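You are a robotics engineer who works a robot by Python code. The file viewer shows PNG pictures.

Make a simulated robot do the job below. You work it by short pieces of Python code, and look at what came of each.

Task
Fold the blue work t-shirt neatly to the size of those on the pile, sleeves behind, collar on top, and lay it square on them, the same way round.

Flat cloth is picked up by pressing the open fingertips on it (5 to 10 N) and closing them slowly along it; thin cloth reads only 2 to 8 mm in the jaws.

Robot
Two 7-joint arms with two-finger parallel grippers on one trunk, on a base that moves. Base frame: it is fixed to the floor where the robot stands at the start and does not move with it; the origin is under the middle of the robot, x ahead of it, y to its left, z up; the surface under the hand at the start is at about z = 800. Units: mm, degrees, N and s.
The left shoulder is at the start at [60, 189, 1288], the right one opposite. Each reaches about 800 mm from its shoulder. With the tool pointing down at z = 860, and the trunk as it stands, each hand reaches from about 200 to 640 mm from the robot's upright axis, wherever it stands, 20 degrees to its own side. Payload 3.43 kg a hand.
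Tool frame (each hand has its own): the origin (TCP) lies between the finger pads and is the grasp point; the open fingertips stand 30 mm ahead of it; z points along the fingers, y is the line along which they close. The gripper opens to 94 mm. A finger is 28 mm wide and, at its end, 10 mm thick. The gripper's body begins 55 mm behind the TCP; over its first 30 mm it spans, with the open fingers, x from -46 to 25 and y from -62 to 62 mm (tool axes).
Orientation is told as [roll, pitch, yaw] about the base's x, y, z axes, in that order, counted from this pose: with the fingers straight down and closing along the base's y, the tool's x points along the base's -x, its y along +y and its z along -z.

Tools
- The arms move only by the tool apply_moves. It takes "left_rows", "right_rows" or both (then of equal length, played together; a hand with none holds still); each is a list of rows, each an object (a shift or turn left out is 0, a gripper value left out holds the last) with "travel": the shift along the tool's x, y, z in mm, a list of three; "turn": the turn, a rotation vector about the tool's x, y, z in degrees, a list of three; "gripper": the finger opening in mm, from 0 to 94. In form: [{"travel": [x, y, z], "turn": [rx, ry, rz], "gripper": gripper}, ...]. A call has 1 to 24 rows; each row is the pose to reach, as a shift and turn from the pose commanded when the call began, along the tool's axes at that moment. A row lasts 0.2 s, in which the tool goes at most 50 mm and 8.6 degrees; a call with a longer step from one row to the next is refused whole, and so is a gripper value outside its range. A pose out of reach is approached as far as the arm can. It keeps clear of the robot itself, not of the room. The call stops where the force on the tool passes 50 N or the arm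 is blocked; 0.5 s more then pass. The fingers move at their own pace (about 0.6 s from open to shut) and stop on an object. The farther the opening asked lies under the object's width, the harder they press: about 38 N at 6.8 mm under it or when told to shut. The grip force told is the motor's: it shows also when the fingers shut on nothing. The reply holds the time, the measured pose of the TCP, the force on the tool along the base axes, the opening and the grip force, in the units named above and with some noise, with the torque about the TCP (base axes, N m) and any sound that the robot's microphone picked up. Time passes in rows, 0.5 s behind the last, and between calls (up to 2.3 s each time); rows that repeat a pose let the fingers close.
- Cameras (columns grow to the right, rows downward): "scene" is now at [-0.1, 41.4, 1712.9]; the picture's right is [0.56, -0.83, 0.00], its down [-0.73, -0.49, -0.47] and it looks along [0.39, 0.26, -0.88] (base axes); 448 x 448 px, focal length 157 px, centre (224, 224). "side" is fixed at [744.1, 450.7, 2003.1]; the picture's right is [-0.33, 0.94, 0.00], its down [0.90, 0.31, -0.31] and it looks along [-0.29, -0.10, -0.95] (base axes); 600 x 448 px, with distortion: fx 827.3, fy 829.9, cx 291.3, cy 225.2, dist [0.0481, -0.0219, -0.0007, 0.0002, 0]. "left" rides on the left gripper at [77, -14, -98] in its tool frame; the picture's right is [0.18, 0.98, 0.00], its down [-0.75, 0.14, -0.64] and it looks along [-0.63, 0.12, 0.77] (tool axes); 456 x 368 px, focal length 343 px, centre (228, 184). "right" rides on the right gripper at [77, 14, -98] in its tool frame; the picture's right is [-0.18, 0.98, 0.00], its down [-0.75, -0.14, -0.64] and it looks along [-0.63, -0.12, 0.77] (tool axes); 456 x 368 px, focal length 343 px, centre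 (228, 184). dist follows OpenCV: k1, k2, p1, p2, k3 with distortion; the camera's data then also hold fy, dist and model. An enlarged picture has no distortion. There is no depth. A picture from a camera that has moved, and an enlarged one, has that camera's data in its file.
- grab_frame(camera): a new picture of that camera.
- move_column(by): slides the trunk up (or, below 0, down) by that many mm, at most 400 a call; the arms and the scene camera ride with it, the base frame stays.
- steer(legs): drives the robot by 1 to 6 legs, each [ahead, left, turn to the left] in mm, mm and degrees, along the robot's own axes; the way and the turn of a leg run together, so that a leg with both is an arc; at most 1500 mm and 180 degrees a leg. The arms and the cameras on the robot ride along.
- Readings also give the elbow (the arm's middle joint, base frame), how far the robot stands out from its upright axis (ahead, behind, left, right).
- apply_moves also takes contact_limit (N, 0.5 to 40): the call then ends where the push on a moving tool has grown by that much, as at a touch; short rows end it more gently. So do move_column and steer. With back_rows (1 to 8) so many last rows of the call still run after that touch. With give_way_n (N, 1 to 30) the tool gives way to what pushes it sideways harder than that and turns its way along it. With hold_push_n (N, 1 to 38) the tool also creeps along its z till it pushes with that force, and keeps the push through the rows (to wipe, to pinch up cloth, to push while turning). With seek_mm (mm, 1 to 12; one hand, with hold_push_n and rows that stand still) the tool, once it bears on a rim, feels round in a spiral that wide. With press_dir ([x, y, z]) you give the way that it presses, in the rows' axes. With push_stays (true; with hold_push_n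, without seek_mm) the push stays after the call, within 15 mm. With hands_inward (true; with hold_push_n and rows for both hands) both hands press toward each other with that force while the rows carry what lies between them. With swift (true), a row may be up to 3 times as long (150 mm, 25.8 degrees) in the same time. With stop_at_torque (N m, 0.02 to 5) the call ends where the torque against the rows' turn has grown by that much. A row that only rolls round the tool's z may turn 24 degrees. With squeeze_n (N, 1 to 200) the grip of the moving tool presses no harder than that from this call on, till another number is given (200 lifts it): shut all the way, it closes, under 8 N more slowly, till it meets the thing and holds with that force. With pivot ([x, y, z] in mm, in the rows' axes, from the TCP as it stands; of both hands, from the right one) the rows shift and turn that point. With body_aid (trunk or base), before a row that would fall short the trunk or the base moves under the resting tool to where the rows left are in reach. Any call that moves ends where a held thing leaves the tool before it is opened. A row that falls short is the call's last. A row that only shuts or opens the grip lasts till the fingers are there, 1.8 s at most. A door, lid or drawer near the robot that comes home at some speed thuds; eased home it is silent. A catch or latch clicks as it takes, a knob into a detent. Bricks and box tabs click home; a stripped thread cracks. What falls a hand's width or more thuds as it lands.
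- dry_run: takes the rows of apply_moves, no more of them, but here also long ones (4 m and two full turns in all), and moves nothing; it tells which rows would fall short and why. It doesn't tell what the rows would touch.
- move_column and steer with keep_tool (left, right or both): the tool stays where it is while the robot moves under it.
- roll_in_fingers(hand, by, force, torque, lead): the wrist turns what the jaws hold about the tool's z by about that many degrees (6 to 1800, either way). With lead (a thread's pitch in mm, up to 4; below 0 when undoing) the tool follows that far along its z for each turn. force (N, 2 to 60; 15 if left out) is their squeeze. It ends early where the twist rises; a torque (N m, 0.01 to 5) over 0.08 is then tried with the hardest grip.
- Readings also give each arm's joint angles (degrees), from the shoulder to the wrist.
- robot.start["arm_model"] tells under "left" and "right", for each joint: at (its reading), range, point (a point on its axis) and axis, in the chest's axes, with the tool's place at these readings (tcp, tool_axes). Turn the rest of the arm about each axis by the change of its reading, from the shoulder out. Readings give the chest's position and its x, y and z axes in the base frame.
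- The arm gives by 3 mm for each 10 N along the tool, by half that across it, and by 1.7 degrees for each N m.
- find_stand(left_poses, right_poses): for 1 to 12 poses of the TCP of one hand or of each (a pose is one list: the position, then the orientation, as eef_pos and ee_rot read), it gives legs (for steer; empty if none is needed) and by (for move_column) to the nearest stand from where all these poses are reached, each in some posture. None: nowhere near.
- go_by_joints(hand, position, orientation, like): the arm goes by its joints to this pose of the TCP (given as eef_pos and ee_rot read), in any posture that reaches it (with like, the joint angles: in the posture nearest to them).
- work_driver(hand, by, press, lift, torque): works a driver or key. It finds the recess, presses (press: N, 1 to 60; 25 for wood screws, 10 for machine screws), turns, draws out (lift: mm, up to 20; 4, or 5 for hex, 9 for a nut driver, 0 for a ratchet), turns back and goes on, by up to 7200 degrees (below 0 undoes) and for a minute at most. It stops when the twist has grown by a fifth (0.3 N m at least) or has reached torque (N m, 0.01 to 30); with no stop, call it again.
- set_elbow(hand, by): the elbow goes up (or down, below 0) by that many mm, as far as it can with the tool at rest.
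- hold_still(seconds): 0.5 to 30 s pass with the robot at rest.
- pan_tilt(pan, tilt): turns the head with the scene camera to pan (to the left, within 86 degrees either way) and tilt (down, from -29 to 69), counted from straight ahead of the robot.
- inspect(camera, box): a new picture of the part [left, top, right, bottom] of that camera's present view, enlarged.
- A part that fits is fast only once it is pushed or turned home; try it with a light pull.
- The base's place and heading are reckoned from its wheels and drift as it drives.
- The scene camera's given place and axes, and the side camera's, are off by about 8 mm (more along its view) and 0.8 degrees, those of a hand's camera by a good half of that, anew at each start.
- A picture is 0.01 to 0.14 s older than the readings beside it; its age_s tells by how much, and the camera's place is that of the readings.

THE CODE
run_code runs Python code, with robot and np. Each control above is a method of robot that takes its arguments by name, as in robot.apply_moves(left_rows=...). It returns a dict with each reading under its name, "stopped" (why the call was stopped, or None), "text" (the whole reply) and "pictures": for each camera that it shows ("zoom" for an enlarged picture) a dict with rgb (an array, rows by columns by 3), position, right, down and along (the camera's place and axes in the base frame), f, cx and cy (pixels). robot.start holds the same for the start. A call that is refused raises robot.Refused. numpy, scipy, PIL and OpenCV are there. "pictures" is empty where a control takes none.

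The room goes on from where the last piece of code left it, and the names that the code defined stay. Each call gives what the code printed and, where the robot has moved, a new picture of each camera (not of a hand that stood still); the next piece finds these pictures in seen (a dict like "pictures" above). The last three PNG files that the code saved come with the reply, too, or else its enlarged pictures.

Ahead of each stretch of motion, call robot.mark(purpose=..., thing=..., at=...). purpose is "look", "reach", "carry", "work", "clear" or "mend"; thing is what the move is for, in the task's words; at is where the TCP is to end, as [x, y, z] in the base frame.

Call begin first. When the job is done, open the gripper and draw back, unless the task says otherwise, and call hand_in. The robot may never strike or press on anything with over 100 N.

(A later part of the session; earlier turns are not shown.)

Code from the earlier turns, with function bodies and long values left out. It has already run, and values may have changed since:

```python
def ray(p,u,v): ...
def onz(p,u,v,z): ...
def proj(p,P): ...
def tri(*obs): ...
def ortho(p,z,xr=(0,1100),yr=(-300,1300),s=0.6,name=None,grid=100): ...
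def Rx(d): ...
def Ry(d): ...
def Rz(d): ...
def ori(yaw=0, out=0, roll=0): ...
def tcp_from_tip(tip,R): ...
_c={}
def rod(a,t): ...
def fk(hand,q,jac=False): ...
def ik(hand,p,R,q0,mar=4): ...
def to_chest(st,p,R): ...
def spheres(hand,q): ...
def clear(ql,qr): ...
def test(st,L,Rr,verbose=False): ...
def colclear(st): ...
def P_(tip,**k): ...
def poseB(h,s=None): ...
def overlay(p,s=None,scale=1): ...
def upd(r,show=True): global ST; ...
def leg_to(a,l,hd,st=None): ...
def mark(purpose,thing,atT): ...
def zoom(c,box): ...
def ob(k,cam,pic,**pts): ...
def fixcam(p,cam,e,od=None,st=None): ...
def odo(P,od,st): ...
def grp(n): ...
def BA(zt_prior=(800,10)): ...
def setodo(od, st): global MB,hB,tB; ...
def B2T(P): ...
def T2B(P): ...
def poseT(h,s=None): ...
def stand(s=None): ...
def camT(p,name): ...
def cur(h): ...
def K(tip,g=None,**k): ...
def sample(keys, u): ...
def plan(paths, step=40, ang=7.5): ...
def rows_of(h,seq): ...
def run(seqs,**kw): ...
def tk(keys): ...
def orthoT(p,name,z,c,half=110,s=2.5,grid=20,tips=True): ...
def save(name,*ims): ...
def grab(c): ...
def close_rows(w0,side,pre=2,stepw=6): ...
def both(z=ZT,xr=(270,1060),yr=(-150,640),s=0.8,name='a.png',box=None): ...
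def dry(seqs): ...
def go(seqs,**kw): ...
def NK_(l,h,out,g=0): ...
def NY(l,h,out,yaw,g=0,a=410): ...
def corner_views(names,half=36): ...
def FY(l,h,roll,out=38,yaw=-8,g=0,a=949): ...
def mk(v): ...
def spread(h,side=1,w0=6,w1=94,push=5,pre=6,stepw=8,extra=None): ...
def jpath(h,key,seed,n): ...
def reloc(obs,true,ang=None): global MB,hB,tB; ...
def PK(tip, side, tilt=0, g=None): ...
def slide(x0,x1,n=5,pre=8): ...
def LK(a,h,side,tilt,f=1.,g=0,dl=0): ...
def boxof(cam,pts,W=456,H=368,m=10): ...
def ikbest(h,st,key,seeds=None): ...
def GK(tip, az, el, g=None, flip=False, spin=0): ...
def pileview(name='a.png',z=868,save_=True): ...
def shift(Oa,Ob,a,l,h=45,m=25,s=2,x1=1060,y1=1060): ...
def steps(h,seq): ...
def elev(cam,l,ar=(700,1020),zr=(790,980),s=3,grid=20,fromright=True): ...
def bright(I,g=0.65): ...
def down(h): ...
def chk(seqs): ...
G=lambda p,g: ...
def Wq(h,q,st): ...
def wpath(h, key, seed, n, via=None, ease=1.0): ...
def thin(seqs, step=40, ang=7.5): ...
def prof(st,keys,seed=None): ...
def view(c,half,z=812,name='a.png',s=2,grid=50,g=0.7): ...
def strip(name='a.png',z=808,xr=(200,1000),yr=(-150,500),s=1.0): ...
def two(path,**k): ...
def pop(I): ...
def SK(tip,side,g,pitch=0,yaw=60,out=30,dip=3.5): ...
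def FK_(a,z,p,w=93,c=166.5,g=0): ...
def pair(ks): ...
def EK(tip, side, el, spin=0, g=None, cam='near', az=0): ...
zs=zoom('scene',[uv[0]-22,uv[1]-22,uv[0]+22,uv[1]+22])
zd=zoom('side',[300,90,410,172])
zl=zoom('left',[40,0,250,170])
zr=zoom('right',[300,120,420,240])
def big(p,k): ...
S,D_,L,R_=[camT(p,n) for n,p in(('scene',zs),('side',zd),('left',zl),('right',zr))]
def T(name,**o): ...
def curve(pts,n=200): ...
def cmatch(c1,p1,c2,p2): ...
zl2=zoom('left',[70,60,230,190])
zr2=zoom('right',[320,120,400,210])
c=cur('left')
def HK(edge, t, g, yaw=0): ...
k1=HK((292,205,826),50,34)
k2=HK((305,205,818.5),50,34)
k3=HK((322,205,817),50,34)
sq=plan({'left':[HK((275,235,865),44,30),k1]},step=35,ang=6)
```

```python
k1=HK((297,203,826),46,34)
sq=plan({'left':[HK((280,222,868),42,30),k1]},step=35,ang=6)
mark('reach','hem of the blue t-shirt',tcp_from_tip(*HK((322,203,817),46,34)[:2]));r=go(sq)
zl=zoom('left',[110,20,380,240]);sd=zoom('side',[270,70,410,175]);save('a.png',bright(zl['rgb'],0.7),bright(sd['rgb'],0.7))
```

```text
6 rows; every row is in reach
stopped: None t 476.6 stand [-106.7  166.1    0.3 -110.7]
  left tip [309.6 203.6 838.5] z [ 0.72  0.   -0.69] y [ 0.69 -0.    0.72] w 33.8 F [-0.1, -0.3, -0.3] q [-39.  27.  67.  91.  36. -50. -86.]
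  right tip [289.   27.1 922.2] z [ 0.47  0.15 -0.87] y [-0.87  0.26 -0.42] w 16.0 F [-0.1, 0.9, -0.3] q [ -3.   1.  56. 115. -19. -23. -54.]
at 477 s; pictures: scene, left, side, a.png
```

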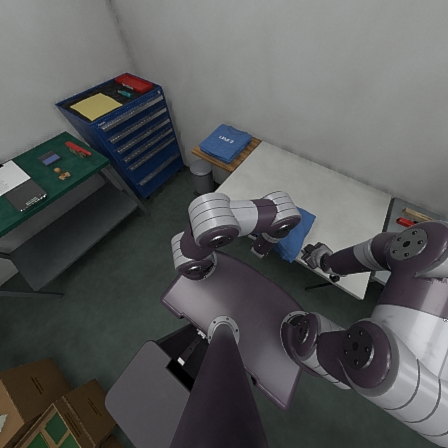

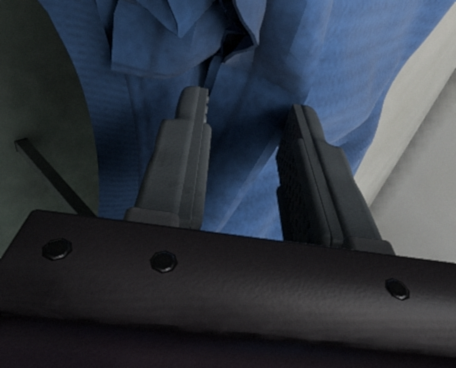

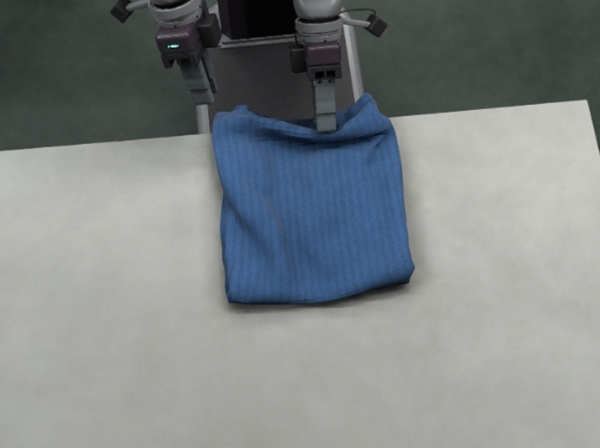

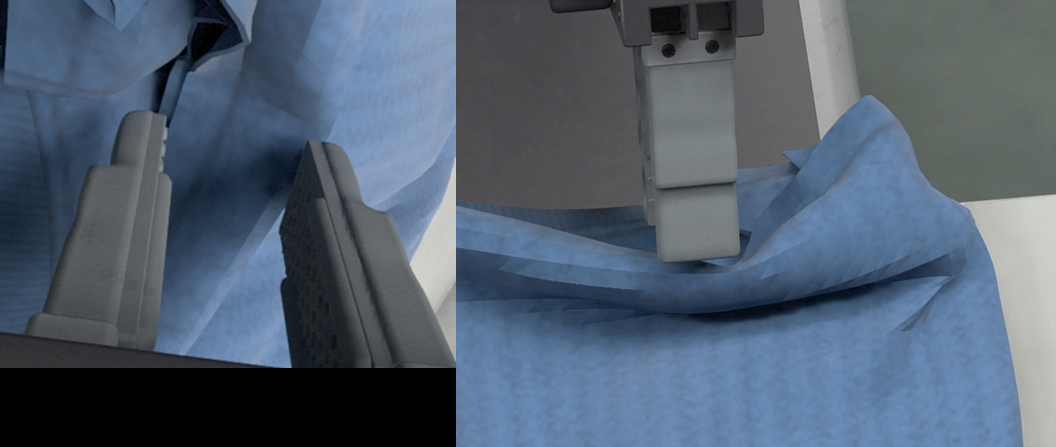

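```python
sq={'left':[HK((301,203,819),46,34),HK((308,203,816),46,34),HK((315,203,815.5),46,34),HK((321,203,816),46,34)]}
r=run(sq)
zl=zoom('left',[110,20,380,240]);A=bright(zl['rgb'],0.7)
save('a.png',A,bright(zoom('side',[270,70,410,175])['rgb'],0.7))
```

```text
stopped: None t 478.5 stand [-106.7  166.1    0.3 -110.7]
  left tip [332.5 202.5 828.4] z [ 0.72 -0.   -0.69] y [0.69 0.   0.72] w 33.8 F [0.0, -0.7, -0.3] q [-36.  31.  65.  87.  34. -48. -88.]
  right tip [289.   27.2 922.2] z [ 0.47  0.15 -0.87] y [-0.87  0.26 -0.42] w 16.0 F [0.1, 0.8, -0.4] q [ -3.   1.  56. 115. -18. -23. -54.]
at 478 s; pictures: scene, left, side, a.png
```

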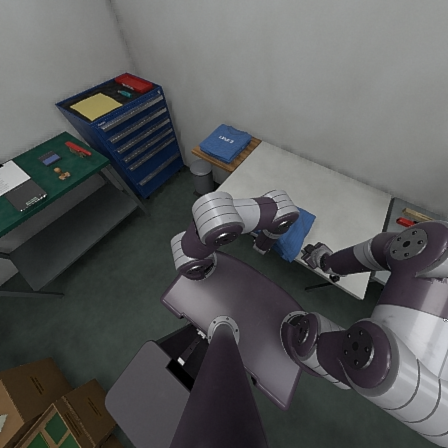

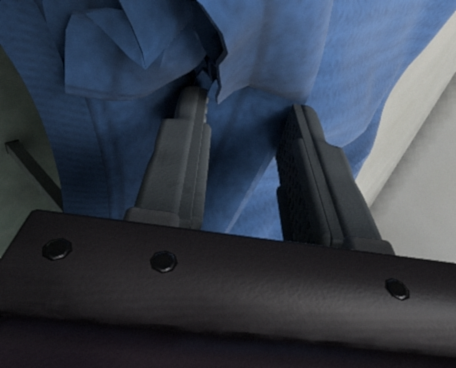

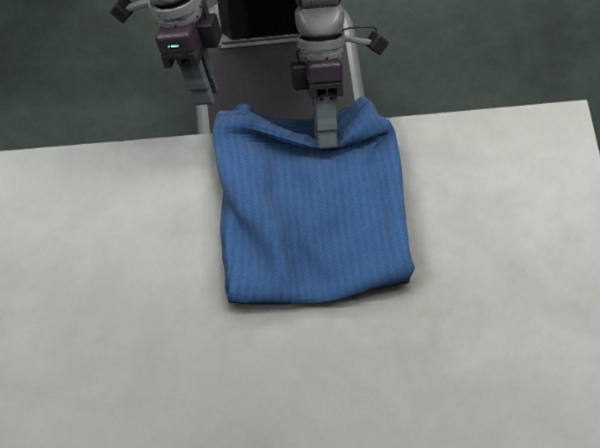

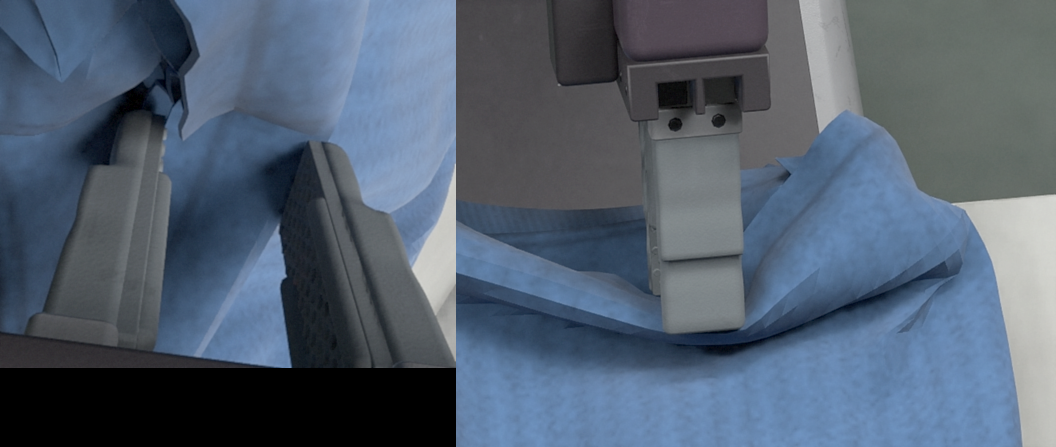

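```python
e=(322,203,814.5)
sq={'left':[HK((321.5,203,815.5),41,36),HK(e,35,37),HK(e,33,37)]+[HK(e,33,w) for w in(31,25,19,13)]}
last=HK(e,33,4);sq['left']+=[(last[0],last[1],0)]*3
mark('work','hem of the blue t-shirt',tcp_from_tip(*last[:2]));r=run(sq)
zl=zoom('left',[110,20,380,240]);A=bright(zl['rgb'],0.7)
save('a.png',A,bright(zoom('side',[270,70,410,175])['rgb'],0.7))
```

```text
stopped: None t 480.5 stand [-106.7  166.1    0.3 -110.7]
  left tip [323.7 202.4 815.7] z [ 0.54 -0.   -0.84] y [ 0.84 -0.    0.54] w 3.8 F [0.5, 0.2, 1.7] q [-32.  30.  59.  88.  34. -31. -93.]
  right tip [289.   27.1 922.2] z [ 0.47  0.15 -0.87] y [-0.87  0.26 -0.42] w 16.0 F [0.0, 0.9, -0.3] q [ -3.   1.  56. 115. -18. -23. -54.]
at 481 s; pictures: scene, left, side, a.png
```

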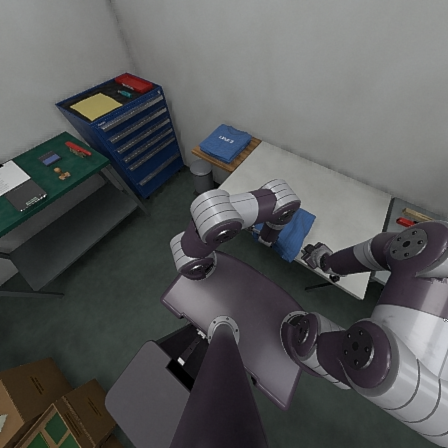

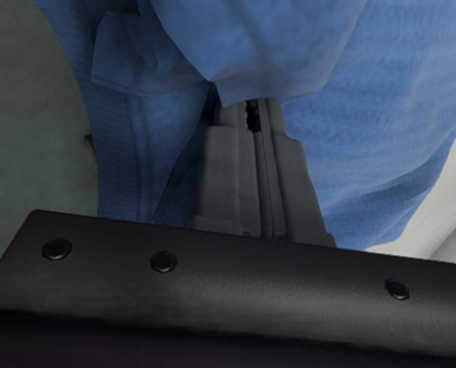

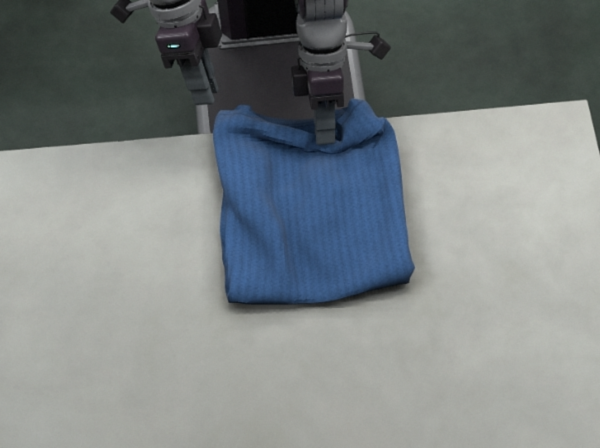

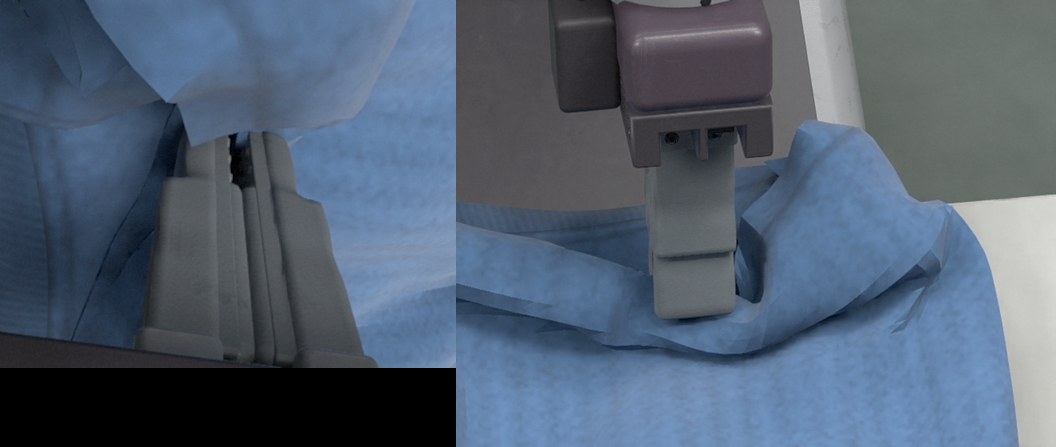

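```python
def HK0(tip,t):
    k=HK((0,0,0),t,0);return (np.array(tip,float),k[1],None)
sq=plan({'left':[HK0((318,203,826),35),HK0((300,203,828),38),HK0((284,203,824),40)]},step=9,ang=3)
mark('work','hem of the blue t-shirt',tcp_from_tip(*sq['left'][-1][:2]));r=go(sq)
zl=zoom('left',[110,20,380,240]);A=bright(zl['rgb'],0.7)
save('a.png',A,bright(zoom('side',[200,70,430,240])['rgb'],0.7))
```

```text
7 rows; every row is in reach
stopped: None t 482.3 stand [-106.7  166.1    0.3 -110.7]
  left tip [283.6 203.8 823.8] z [ 0.64  0.   -0.76] y [0.76 0.   0.64] w 3.4 F [0.2, -0.3, -0.2] q [-41.  27.  66.  93.  36. -45. -84.]
  right tip [288.8  27.1 922.3] z [ 0.47  0.15 -0.87] y [-0.87  0.26 -0.42] w 16.0 F [0.1, 0.9, -0.2] q [ -3.   1.  56. 115. -18. -23. -54.]
at 482 s; pictures: scene, left, side, a.png
```

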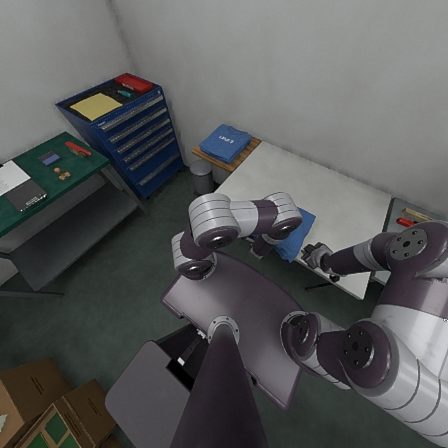

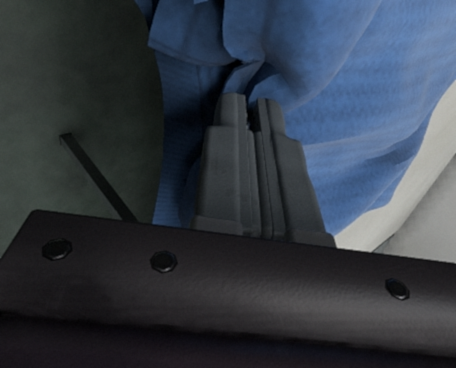

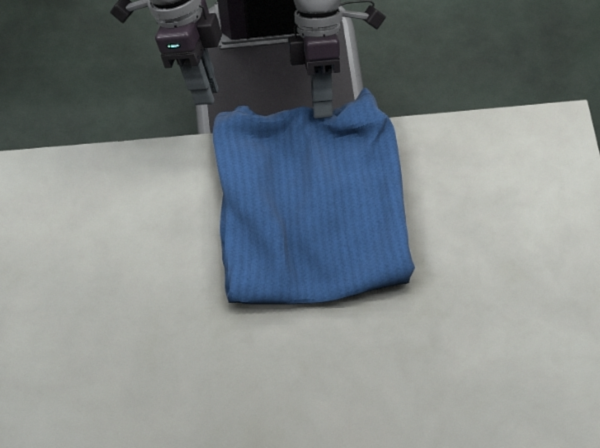

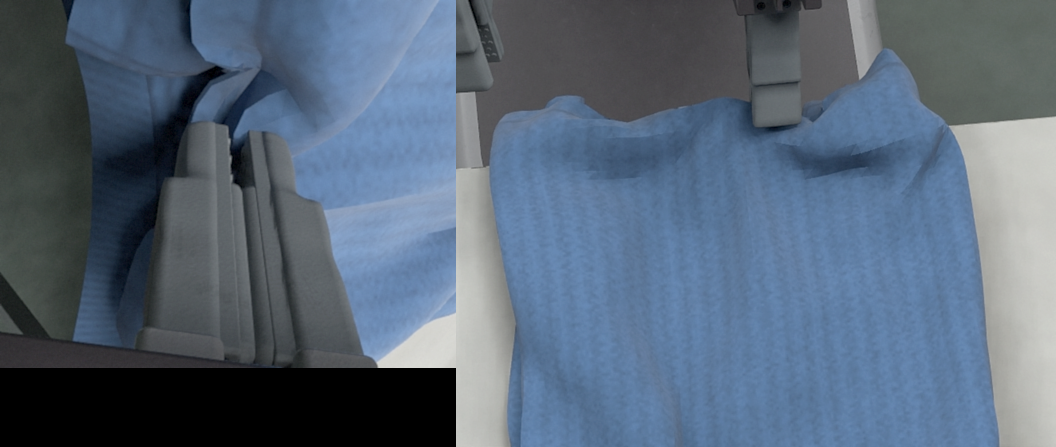

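```python
st=stand();seed=[-3,57,11,99,-136,-17,-39]
for h in('left','right'):print(h,_c[h][5].round().tolist())
def two(a,z,el,spin=0,az=0,lc=168,hw=110,g=None,da=10):
    sp=np.radians(spin);off=np.array([np.cos(sp),0,-np.sin(sp)])*da
    return {'left':EK(np.array([a,lc+hw,z])-off,1,el,spin,g,'far',az),'right':EK(np.array([a,lc-hw,z])+off,-1,el,spin,g,'far',az)}
def keys(L):return {h:[k[h] for k in L] for h in('left','right')}
L=[two(322,860,78,hw=122),two(322,810,78,hw=118),two(328,840,55,5,hw=103),two(345,900,25,25,5,hw=103),two(385,1000,15,65,8,hw=103),two(425,1090,15,90,10,hw=103)]
prof(st,keys(L),{'left':seed,'right':seed})
print()
st2=np.array([335,826,0,-111.])
L2=[two(700,1110,15,90,10,826,103),two(780,1070,15,115,12,826,103),two(860,970,15,150,14,826,103),two(880,940,15,180,14,826,103),two(890,920,15,200,14,826,103),two(890,920,15,215,14,826,103),two(900,885,17,180,14,826,103)]
q={h:np.array(seed,float) for h in('left','right')}
for k in L:
    for h in q:q[h],e=ik(h,*to_chest(st,*tk([k[h]])[0]),q[h])
prof(st2,keys(L2),q)
```

```text
left [[-129.0, 129.0], [-18.0, 155.0], [-26.0, 95.0], [2.0, 147.0], [-164.0, 164.0], [-115.0, 55.0], [-172.0, 172.0]]
right [[-129.0, 129.0], [-18.0, 155.0], [-26.0, 95.0], [2.0, 147.0], [-164.0, 164.0], [-115.0, 55.0], [-172.0, 172.0]]
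l [312. 290. 860.] [  -3.   46.   12.  109. -136.  -17.  -41.] e0 | r [332.  46. 860.] [  -3.   49.    8.  107. -142.  -19.  -33.] e0 |  [144. 231.]
l [312. 286. 810.] [  -3.   52.   17.  102. -125.  -15.  -51.] e0 | r [332.  50. 810.] [  -4.   55.   12.  101. -133.  -16.  -42.] e0 |  [136. 229.]
l [318. 271. 841.] [   8.   50.   24.   95. -113.  -38.  -66.] e0 | r [338.  65. 839.] [   7.   54.   18.   94. -115.  -39.  -63.] e0 |  [162. 229.]
l [336. 271. 904.] [  19.   58.   20.   90. -110.  -69.  -52.] e0 | r [354.  65. 896.] [  18.   63.   15.   88. -109.  -69.  -50.] e0 |  [212. 221.]
l [ 381.  271. 1009.] [  19.   54.   11.   92. -106.  -81.   -3.] e0 | r [389.  65. 991.] [  19.   59.    8.   91. -105.  -80.   -3.] e0 |  [232. 240.]
l [ 425.  271. 1100.] [  18.   49.    3.   91. -105.  -83.   37.] e0 | r [ 425.   65. 1080.] [  18.   51.    2.   92. -104.  -82.   35.] e0 |  [224. 265.]

l [ 700.  929. 1120.] [  28.   24.   13.  126. -111.  -81.   17.] e0 | r [ 700.  723. 1100.] [  27.   28.   12.  127. -110.  -79.   13.] e0 |  [224. 146.]
l [ 784.  929. 1079.] [  22.   39.    9.  111. -105.  -80.   46.] e0 | r [ 776.  723. 1061.] [  22.   42.    8.  113. -104.  -78.   42.] e0 |  [218. 217.]
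l [869. 929. 975.] [  18.   64.    5.   88. -100.  -78.   84.] e0 | r [851. 723. 965.] [ 18.  65.   4.  92. -99. -77.  79.] e0 |  [215. 233.]
l [890. 929. 940.] [ 17.  74.   1.  79. -99. -78. 116.] e0 | r [870. 723. 940.] [ 17.  72.   1.  86. -99. -77. 111.] e0 |  [219. 219.]
l [899. 929. 917.] [ 17.  80.  -0.  74. -99. -78. 137.] e0 | r [881. 723. 923.] [ 17.  76.  -1.  82. -99. -77. 133.] e0 |  [224. 210.]
l [898. 929. 914.] [ 17.  80.  -1.  75. -99. -78. 152.] e0 | r [882. 723. 926.] [ 17.  76.  -1.  82. -99. -77. 148.] e0 |  [228. 209.]
l [910. 929. 885.] [  16.   85.   -1.   67. -100.  -76.  120.] e0 | r [890. 723. 885.] [ 16.  83.  -1.  74. -99. -75. 115.] e0 |  [217. 199.]
at 482 s; pictures: none, as the robot has not moved
```

```python
a=HK0((272,204,818),42)
sq=plan({'left':[a]},step=7,ang=3);R_h=a[1]
sq['left']+=[(a[0],R_h,14),(a[0]+[-1,0,3],R_h,22),(a[0]+[-6,0,9],R_h,26),(a[0]+[-14,2,22],Ry(3)@R_h,28),(a[0]+[-18,8,45],Ry(8)@R_h,30),(a[0]+[-12,22,72],Ry(14)@R_h,32)]
mark('work','hem of the blue t-shirt',tcp_from_tip(*a[:2]));print(chk(sq));r=go(sq)
save('a.png',bright(grab('left')['rgb'],0.7),bright(zoom('side',[200,70,430,240])['rgb'],0.7))
```

```text
[106, 104, 104, 104, 104, 102, 101, 115]
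8 rows; every row is in reach
stopped: None t 484.9 stand [-106.7  166.1    0.3 -110.7]
  left tip [259.3 225.4 890.1] z [ 0.47  0.   -0.88] y [ 0.88 -0.    0.47] w 32.6 F [0.0, -0.1, -0.2] q [-34.  10.  56. 112.  36. -26. -93.]
  right tip [288.8  27.1 922.3] z [ 0.47  0.15 -0.87] y [-0.87  0.26 -0.42] w 16.0 F [0.0, 0.6, -0.2] q [ -3.   1.  56. 116. -19. -23. -54.]
at 485 s; pictures: scene, left, side, a.png
```

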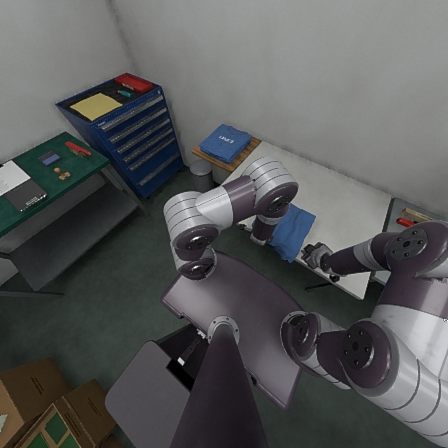

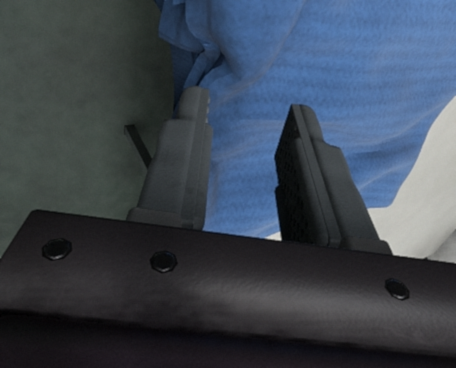

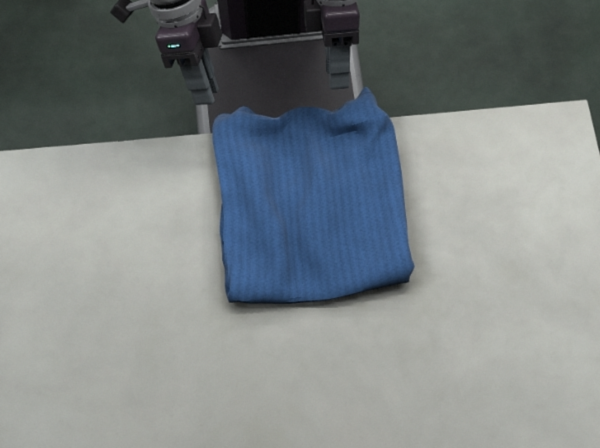

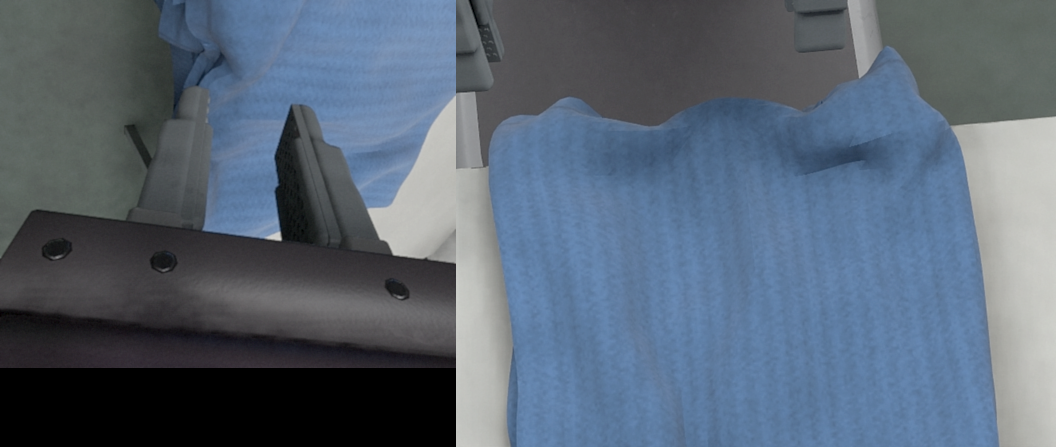

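```python
kL=EK((312,292,885),1,78,0,70,'far');kR=EK((332,43,885),-1,78,0,62,'far')
sL=wpath('left',kL,[-3,46,12,109,-136,-17,-41],60,via=[(275,275,925)]);sR=wpath('right',kR,[-3,49,8,107,-142,-19,-33],60,via=[(315,25,925)])
sq=thin({'left':sL,'right':sR},step=40,ang=7.5);print(len(sq['left']),chk(sq));print(dry(sq))
for i in range(0,len(sq['left']),2):print(sq['left'][i][0].round(),sq['left'][i][1][:,2].round(2),sq['right'][i][0].round(),sq['right'][i][1][:,2].round(2))
```

```text
left [  -2.   43.    9.  112. -141.  -20.  -35.] 0.0
right [  -2.   46.    6.  109. -146.  -22.  -29.] 0.0
15 [135, 156, 170, 178, 184, 187, 188, 187, 184, 180, 174, 168, 162, 156, 149]
15 rows; every row is in reach
True
[262. 235. 896.] [ 0.45 -0.07 -0.89] [294.  27. 922.] [ 0.44  0.2  -0.87]
[269. 250. 904.] [ 0.39 -0.19 -0.9 ] [302.  27. 921.] [ 0.38  0.29 -0.88]
[276. 262. 906.] [ 0.32 -0.28 -0.9 ] [309.  29. 917.] [ 0.3   0.34 -0.89]
[284. 271. 906.] [ 0.25 -0.34 -0.91] [315.  31. 912.] [ 0.22  0.36 -0.91]
[291. 278. 903.] [ 0.17 -0.36 -0.92] [320.  34. 906.] [ 0.15  0.35 -0.92]
[298. 284. 898.] [ 0.1  -0.34 -0.94] [325.  37. 899.] [ 0.09  0.32 -0.94]
[305. 288. 892.] [ 0.04 -0.28 -0.96] [329.  40. 892.] [ 0.04  0.27 -0.96]
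[312. 292. 885.] [ 0.   -0.21 -0.98] [332.  43. 885.] [-0.    0.21 -0.98]
at 485 s; pictures: scene, side
```

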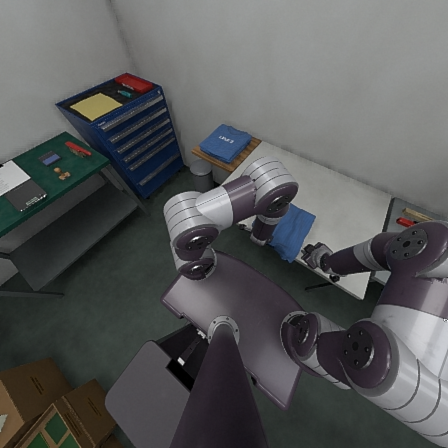

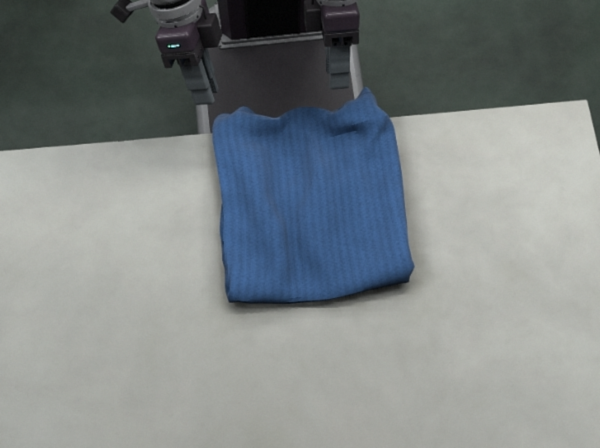

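```python
mark('reach','folded blue t-shirt',tcp_from_tip(*EK((332,45,810),-1,78,0,62,'far')[:2]));r=run(sq)
A=orthoT(dict(grab('left'),rgb=bright(grab('left')['rgb'],0.7)),'left',808,(320,285),half=90,s=4);B=orthoT(dict(grab('right'),rgb=bright(grab('right')['rgb'],0.7)),'right',808,(330,50),half=90,s=4);save('a.png',A,B)
view((330,168),170,z=812,name='b.png',s=3,grid=20)
```

```text
stopped: None t 488.6 stand [-106.7  166.1    0.3 -110.8]
  left tip [312.6 292.9 885. ] z [ 0.   -0.21 -0.98] y [ 0.   -0.98  0.21] w 69.7 F [0.1, -0.4, -0.3] q [  -2.   43.    8.  114. -139.  -19.  -37.]
  right tip [332.4  43.4 885.3] z [-0.    0.21 -0.98] y [-0.   -0.98 -0.21] w 63.2 F [-0.1, 0.3, 0.2] q [  -2.   44.    9.  109. -145.  -22.  -30.]
at 489 s; pictures: scene, right, left, side, a.png, b.png
```

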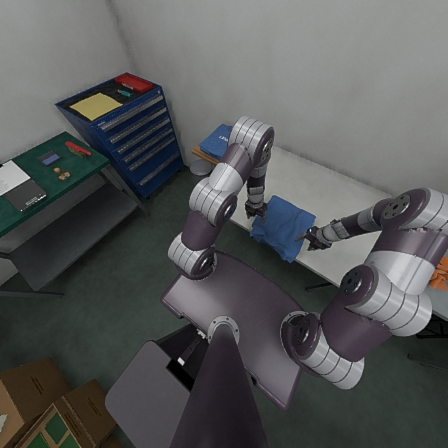

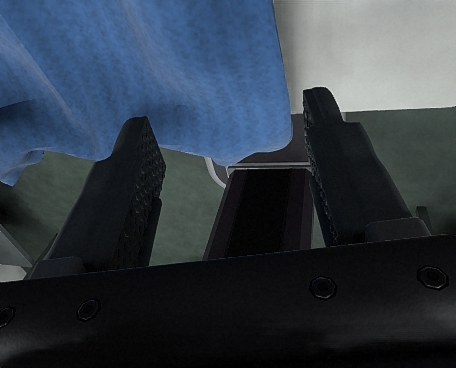

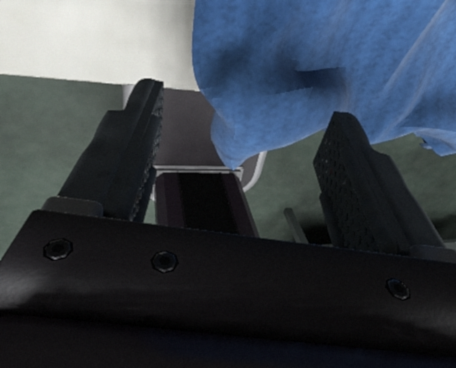

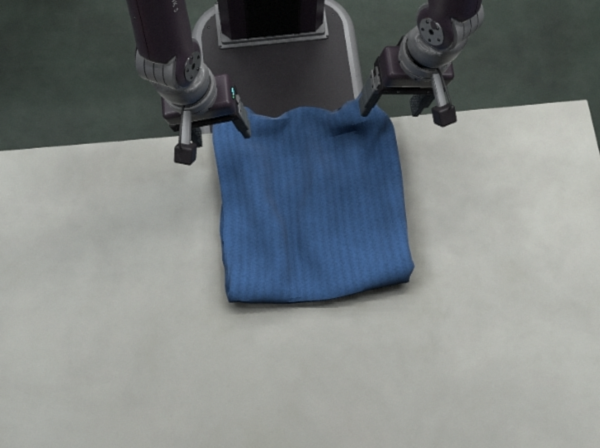

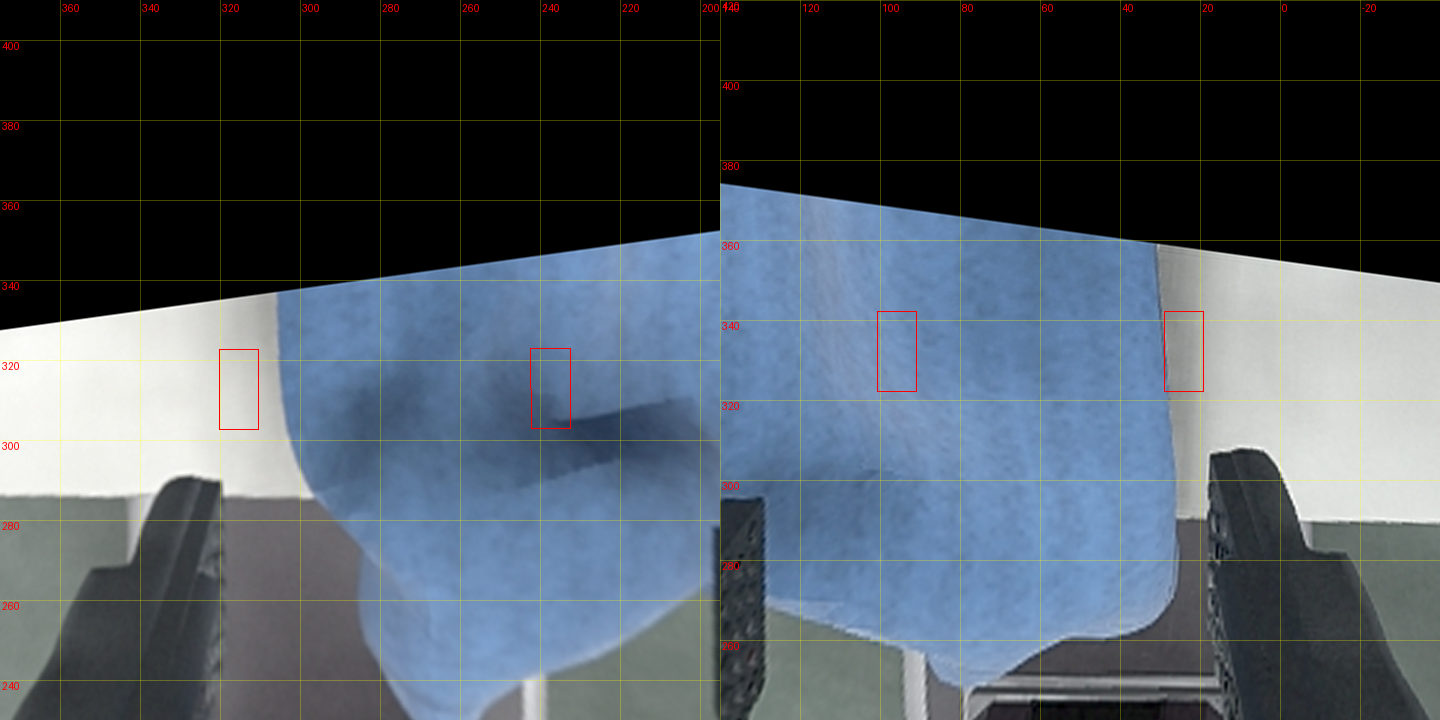

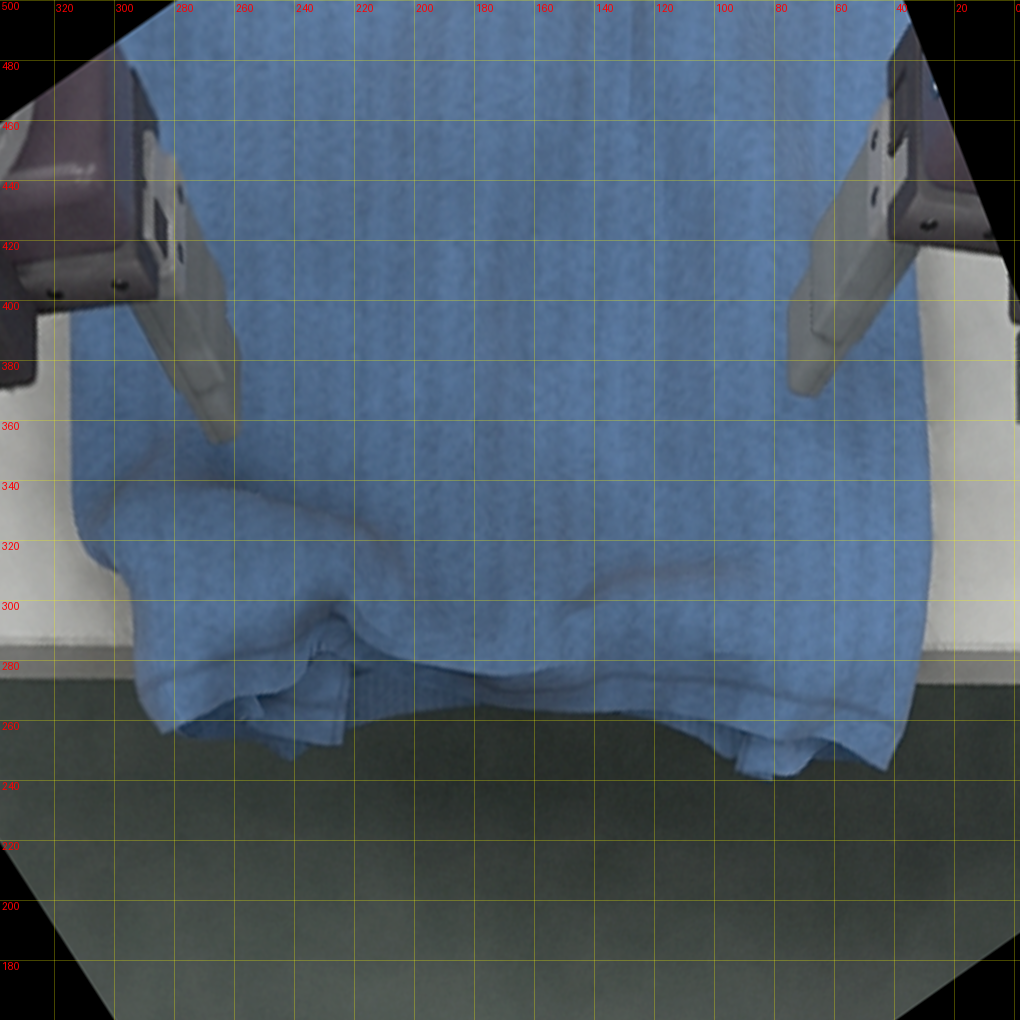

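```python
kL=EK((314,286,815),1,78,0,70,'far');kR=EK((330,48.5,817),-1,78,0,62,'far')
sq=plan({'left':[EK((314,288,832),1,78,0,70,'far'),kL],'right':[EK((330,47,834),-1,78,0,62,'far'),kR]},step=20)
r=go(sq)
A=bright(zoom('left',[60,0,420,290])['rgb'],0.7);B=bright(zoom('right',[60,0,420,290])['rgb'],0.7);save('a.png',A,B)
view((330,168),170,z=812,name='b.png',s=3,grid=20)
```

```text
4 rows; every row is in reach
stopped: None t 489.9 stand [-106.7  166.1    0.3 -110.8]
  left tip [314.4 286.1 814.7] z [-0.   -0.21 -0.98] y [-0.   -0.98  0.21] w 69.7 F [0.3, -0.6, 0.2] q [  -3.   51.   16.  104. -125.  -15.  -52.]
  right tip [330.1  48.7 816. ] z [-0.    0.21 -0.98] y [-0.   -0.98 -0.21] w 63.2 F [0.0, 0.1, 0.4] q [  -3.   52.   16.  101. -132.  -16.  -44.]
at 490 s; pictures: scene, right, left, side, a.png, b.png
```

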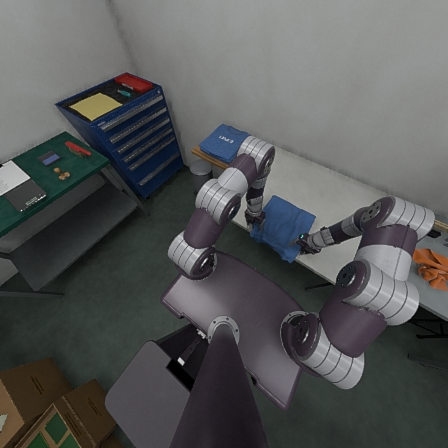

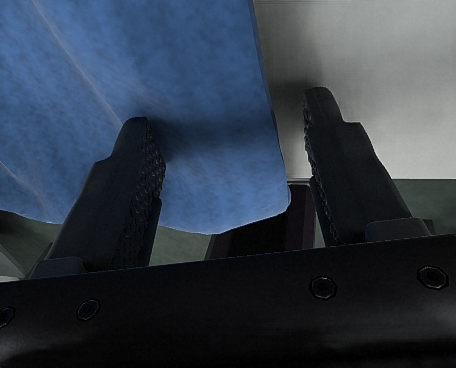

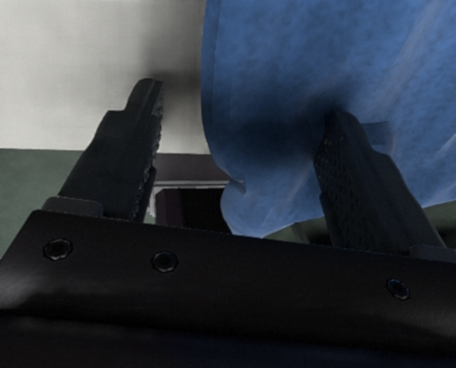

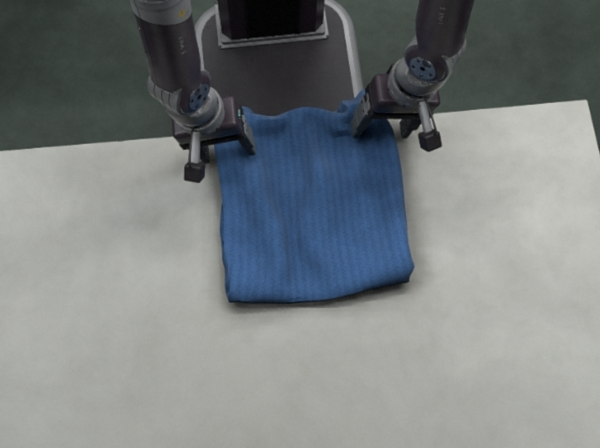

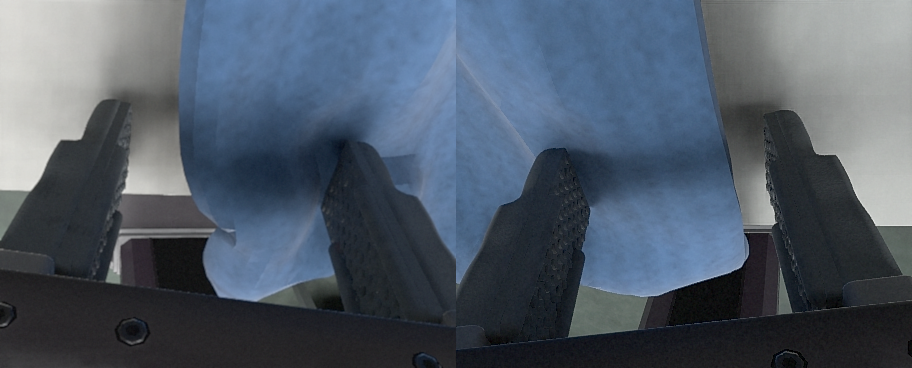

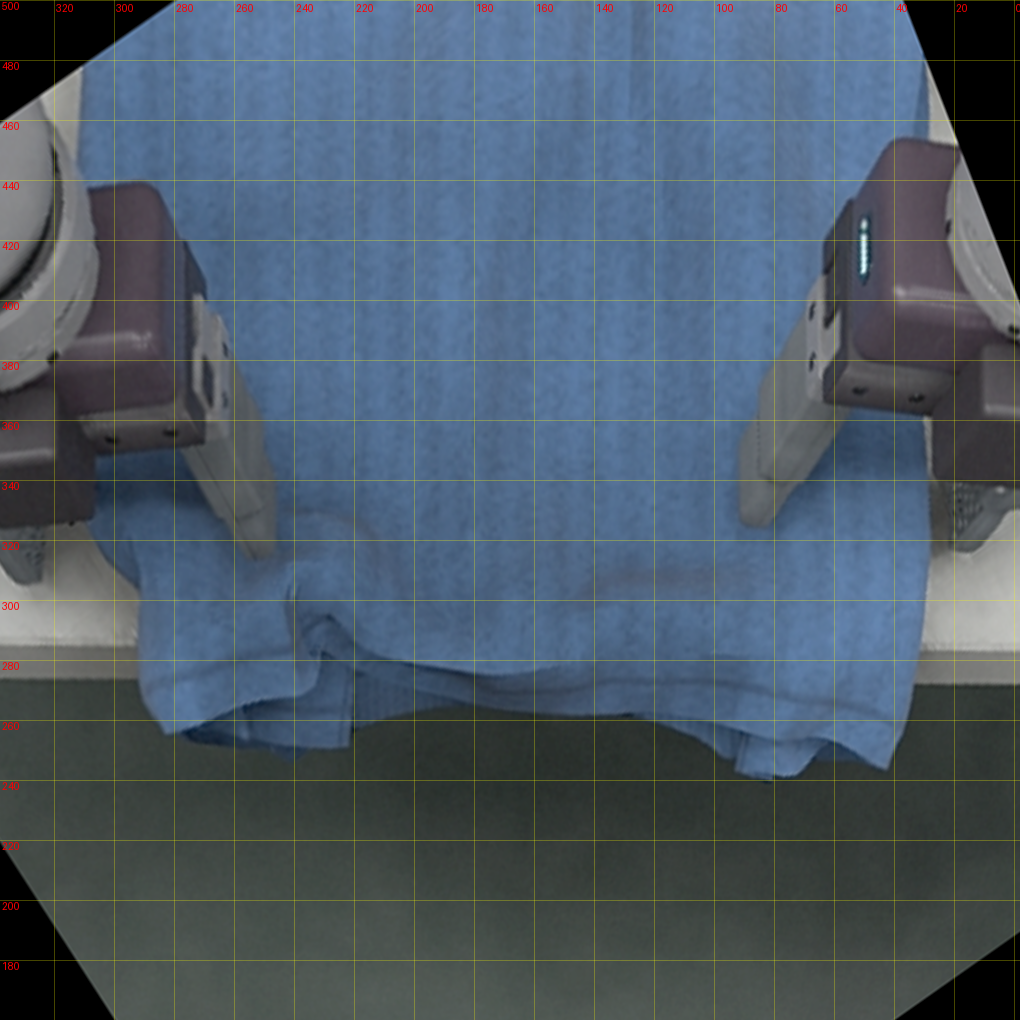

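```python
def scoop(h,w0,side,n=13,pre=7,wcap=27):
    dn=np.array(down(h));R=[dict(travel=[0,0,0])]*pre;ws=np.linspace(w0,12,n+1);sw=ws[0]-ws[1]
    for w in ws[1:]:
        we=w-sw/2;t=np.array([0,side*(w0-we)/2,0])+dn*(w0-max(we,wcap))*np.sin(np.radians(12))
        R.append(dict(travel=[round(float(v),2) for v in t],gripper=round(float(w),1)))
    t=np.array([0,side*(w0-7)/2,0])+dn*(w0-wcap)*np.sin(np.radians(12))
    R+=[dict(travel=[round(float(v),2) for v in t],gripper=0)]*3
    return R
rl=scoop('left',70,1);rr=scoop('right',63,-1);print(len(rl),rl[-1],rr[-1])
mark('work','folded blue t-shirt',(330,72,838))
r=upd(robot.apply_moves(left_rows=rl,right_rows=rr,hold_push_n=6))
A=bright(zoom('left',[60,0,420,290])['rgb'],0.6);B=bright(zoom('right',[60,0,420,290])['rgb'],0.6);save('a.png',A,B)
view((330,168),170,z=812,name='b.png',s=3,grid=20)
```

```text
23 {'travel': [0.03, 29.61, 8.73], 'gripper': 0} {'travel': [0.01, -26.43, 7.32], 'gripper': 0}
stopped: None t 495.4 stand [-106.7  166.1    0.3 -110.8]
  left tip [313.9 254.3 808.6] z [-0.   -0.21 -0.98] y [-0.   -0.98  0.21] w 8.5 F [-0.9, 1.0, 6.7] q [  -8.   53.   15.  103. -122.  -14.  -49.]
  right tip [330.3  77.7 809.7] z [ 0.01  0.21 -0.98] y [ 0.   -0.98 -0.21] w 9.4 F [0.5, -1.4, 6.4] q [  -8.   53.   16.   99. -128.  -15.  -43.]
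at 496 s; pictures: scene, right, left, side, a.png, b.png
```

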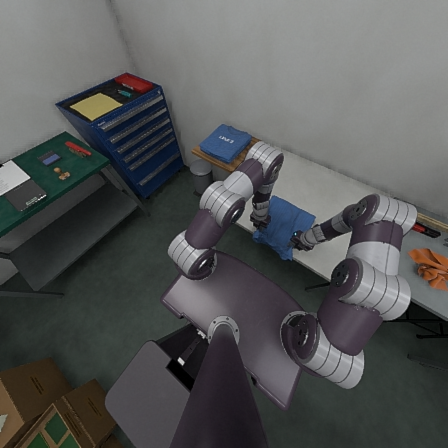

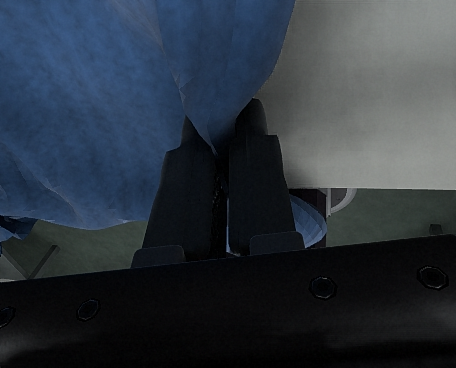

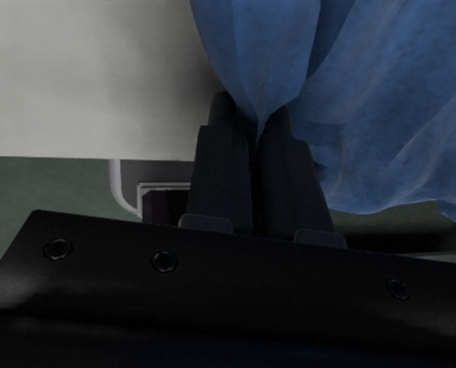

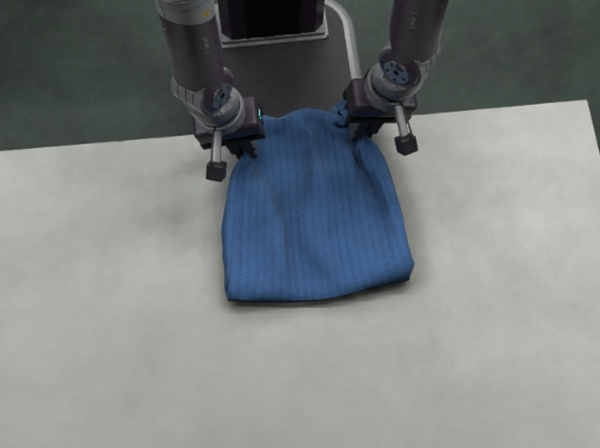

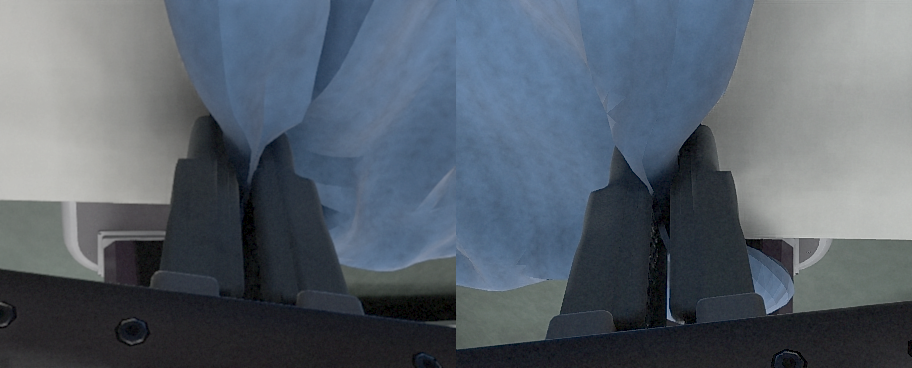

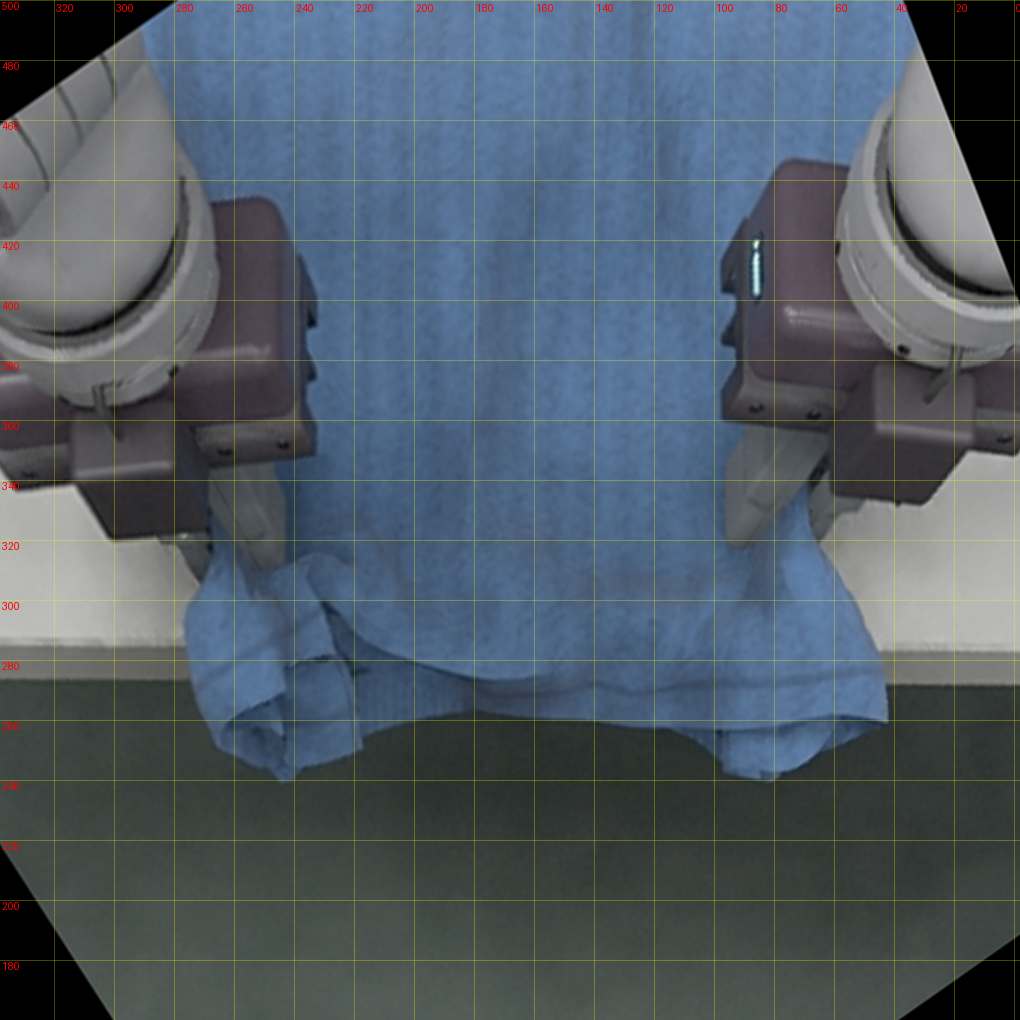

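```python
def two(a,z,el,spin=0,az=0,lc=166,hw=89,g=None,da=8,dzr=0):
    sp=np.radians(spin);off=np.array([np.cos(sp),0,-np.sin(sp)])*da
    return {'left':EK(np.array([a,lc+hw,z])-off,1,el,spin,g,'far',az),'right':EK(np.array([a,lc-hw,z+dzr])+off,-1,el,spin,g,'far',az)}
L=[two(323,822,74,2),two(328,850,55,10),two(336,872,42,20,3)]
sq=plan(keys(L),step=18,ang=6);mark('carry','folded blue t-shirt',(900,715,885));r=go(sq)
save('a.png',bright(grab('left')['rgb'],0.6),bright(grab('right')['rgb'],0.6))
view((330,168),190,z=850,name='b.png',s=2.5,grid=50)
```

```text
8 rows; every row is in reach
stopped: None t 497.7 stand [-106.7  166.1    0.3 -110.7]
  left tip [328.3 254.3 872.8] z [ 0.04 -0.74 -0.67] y [ 0.37 -0.62  0.7 ] w 8.1 F [0.7, -0.2, -0.8] q [  11.   52.   20.   98. -107.  -50.  -57.]
  right tip [343.2  76.8 866.9] z [ 0.04  0.74 -0.67] y [-0.38 -0.61 -0.7 ] w 8.8 F [-0.1, 0.6, 0.0] q [  12.   54.   20.   93. -109.  -51.  -53.]
at 498 s; pictures: scene, right, left, side, a.png, b.png
```

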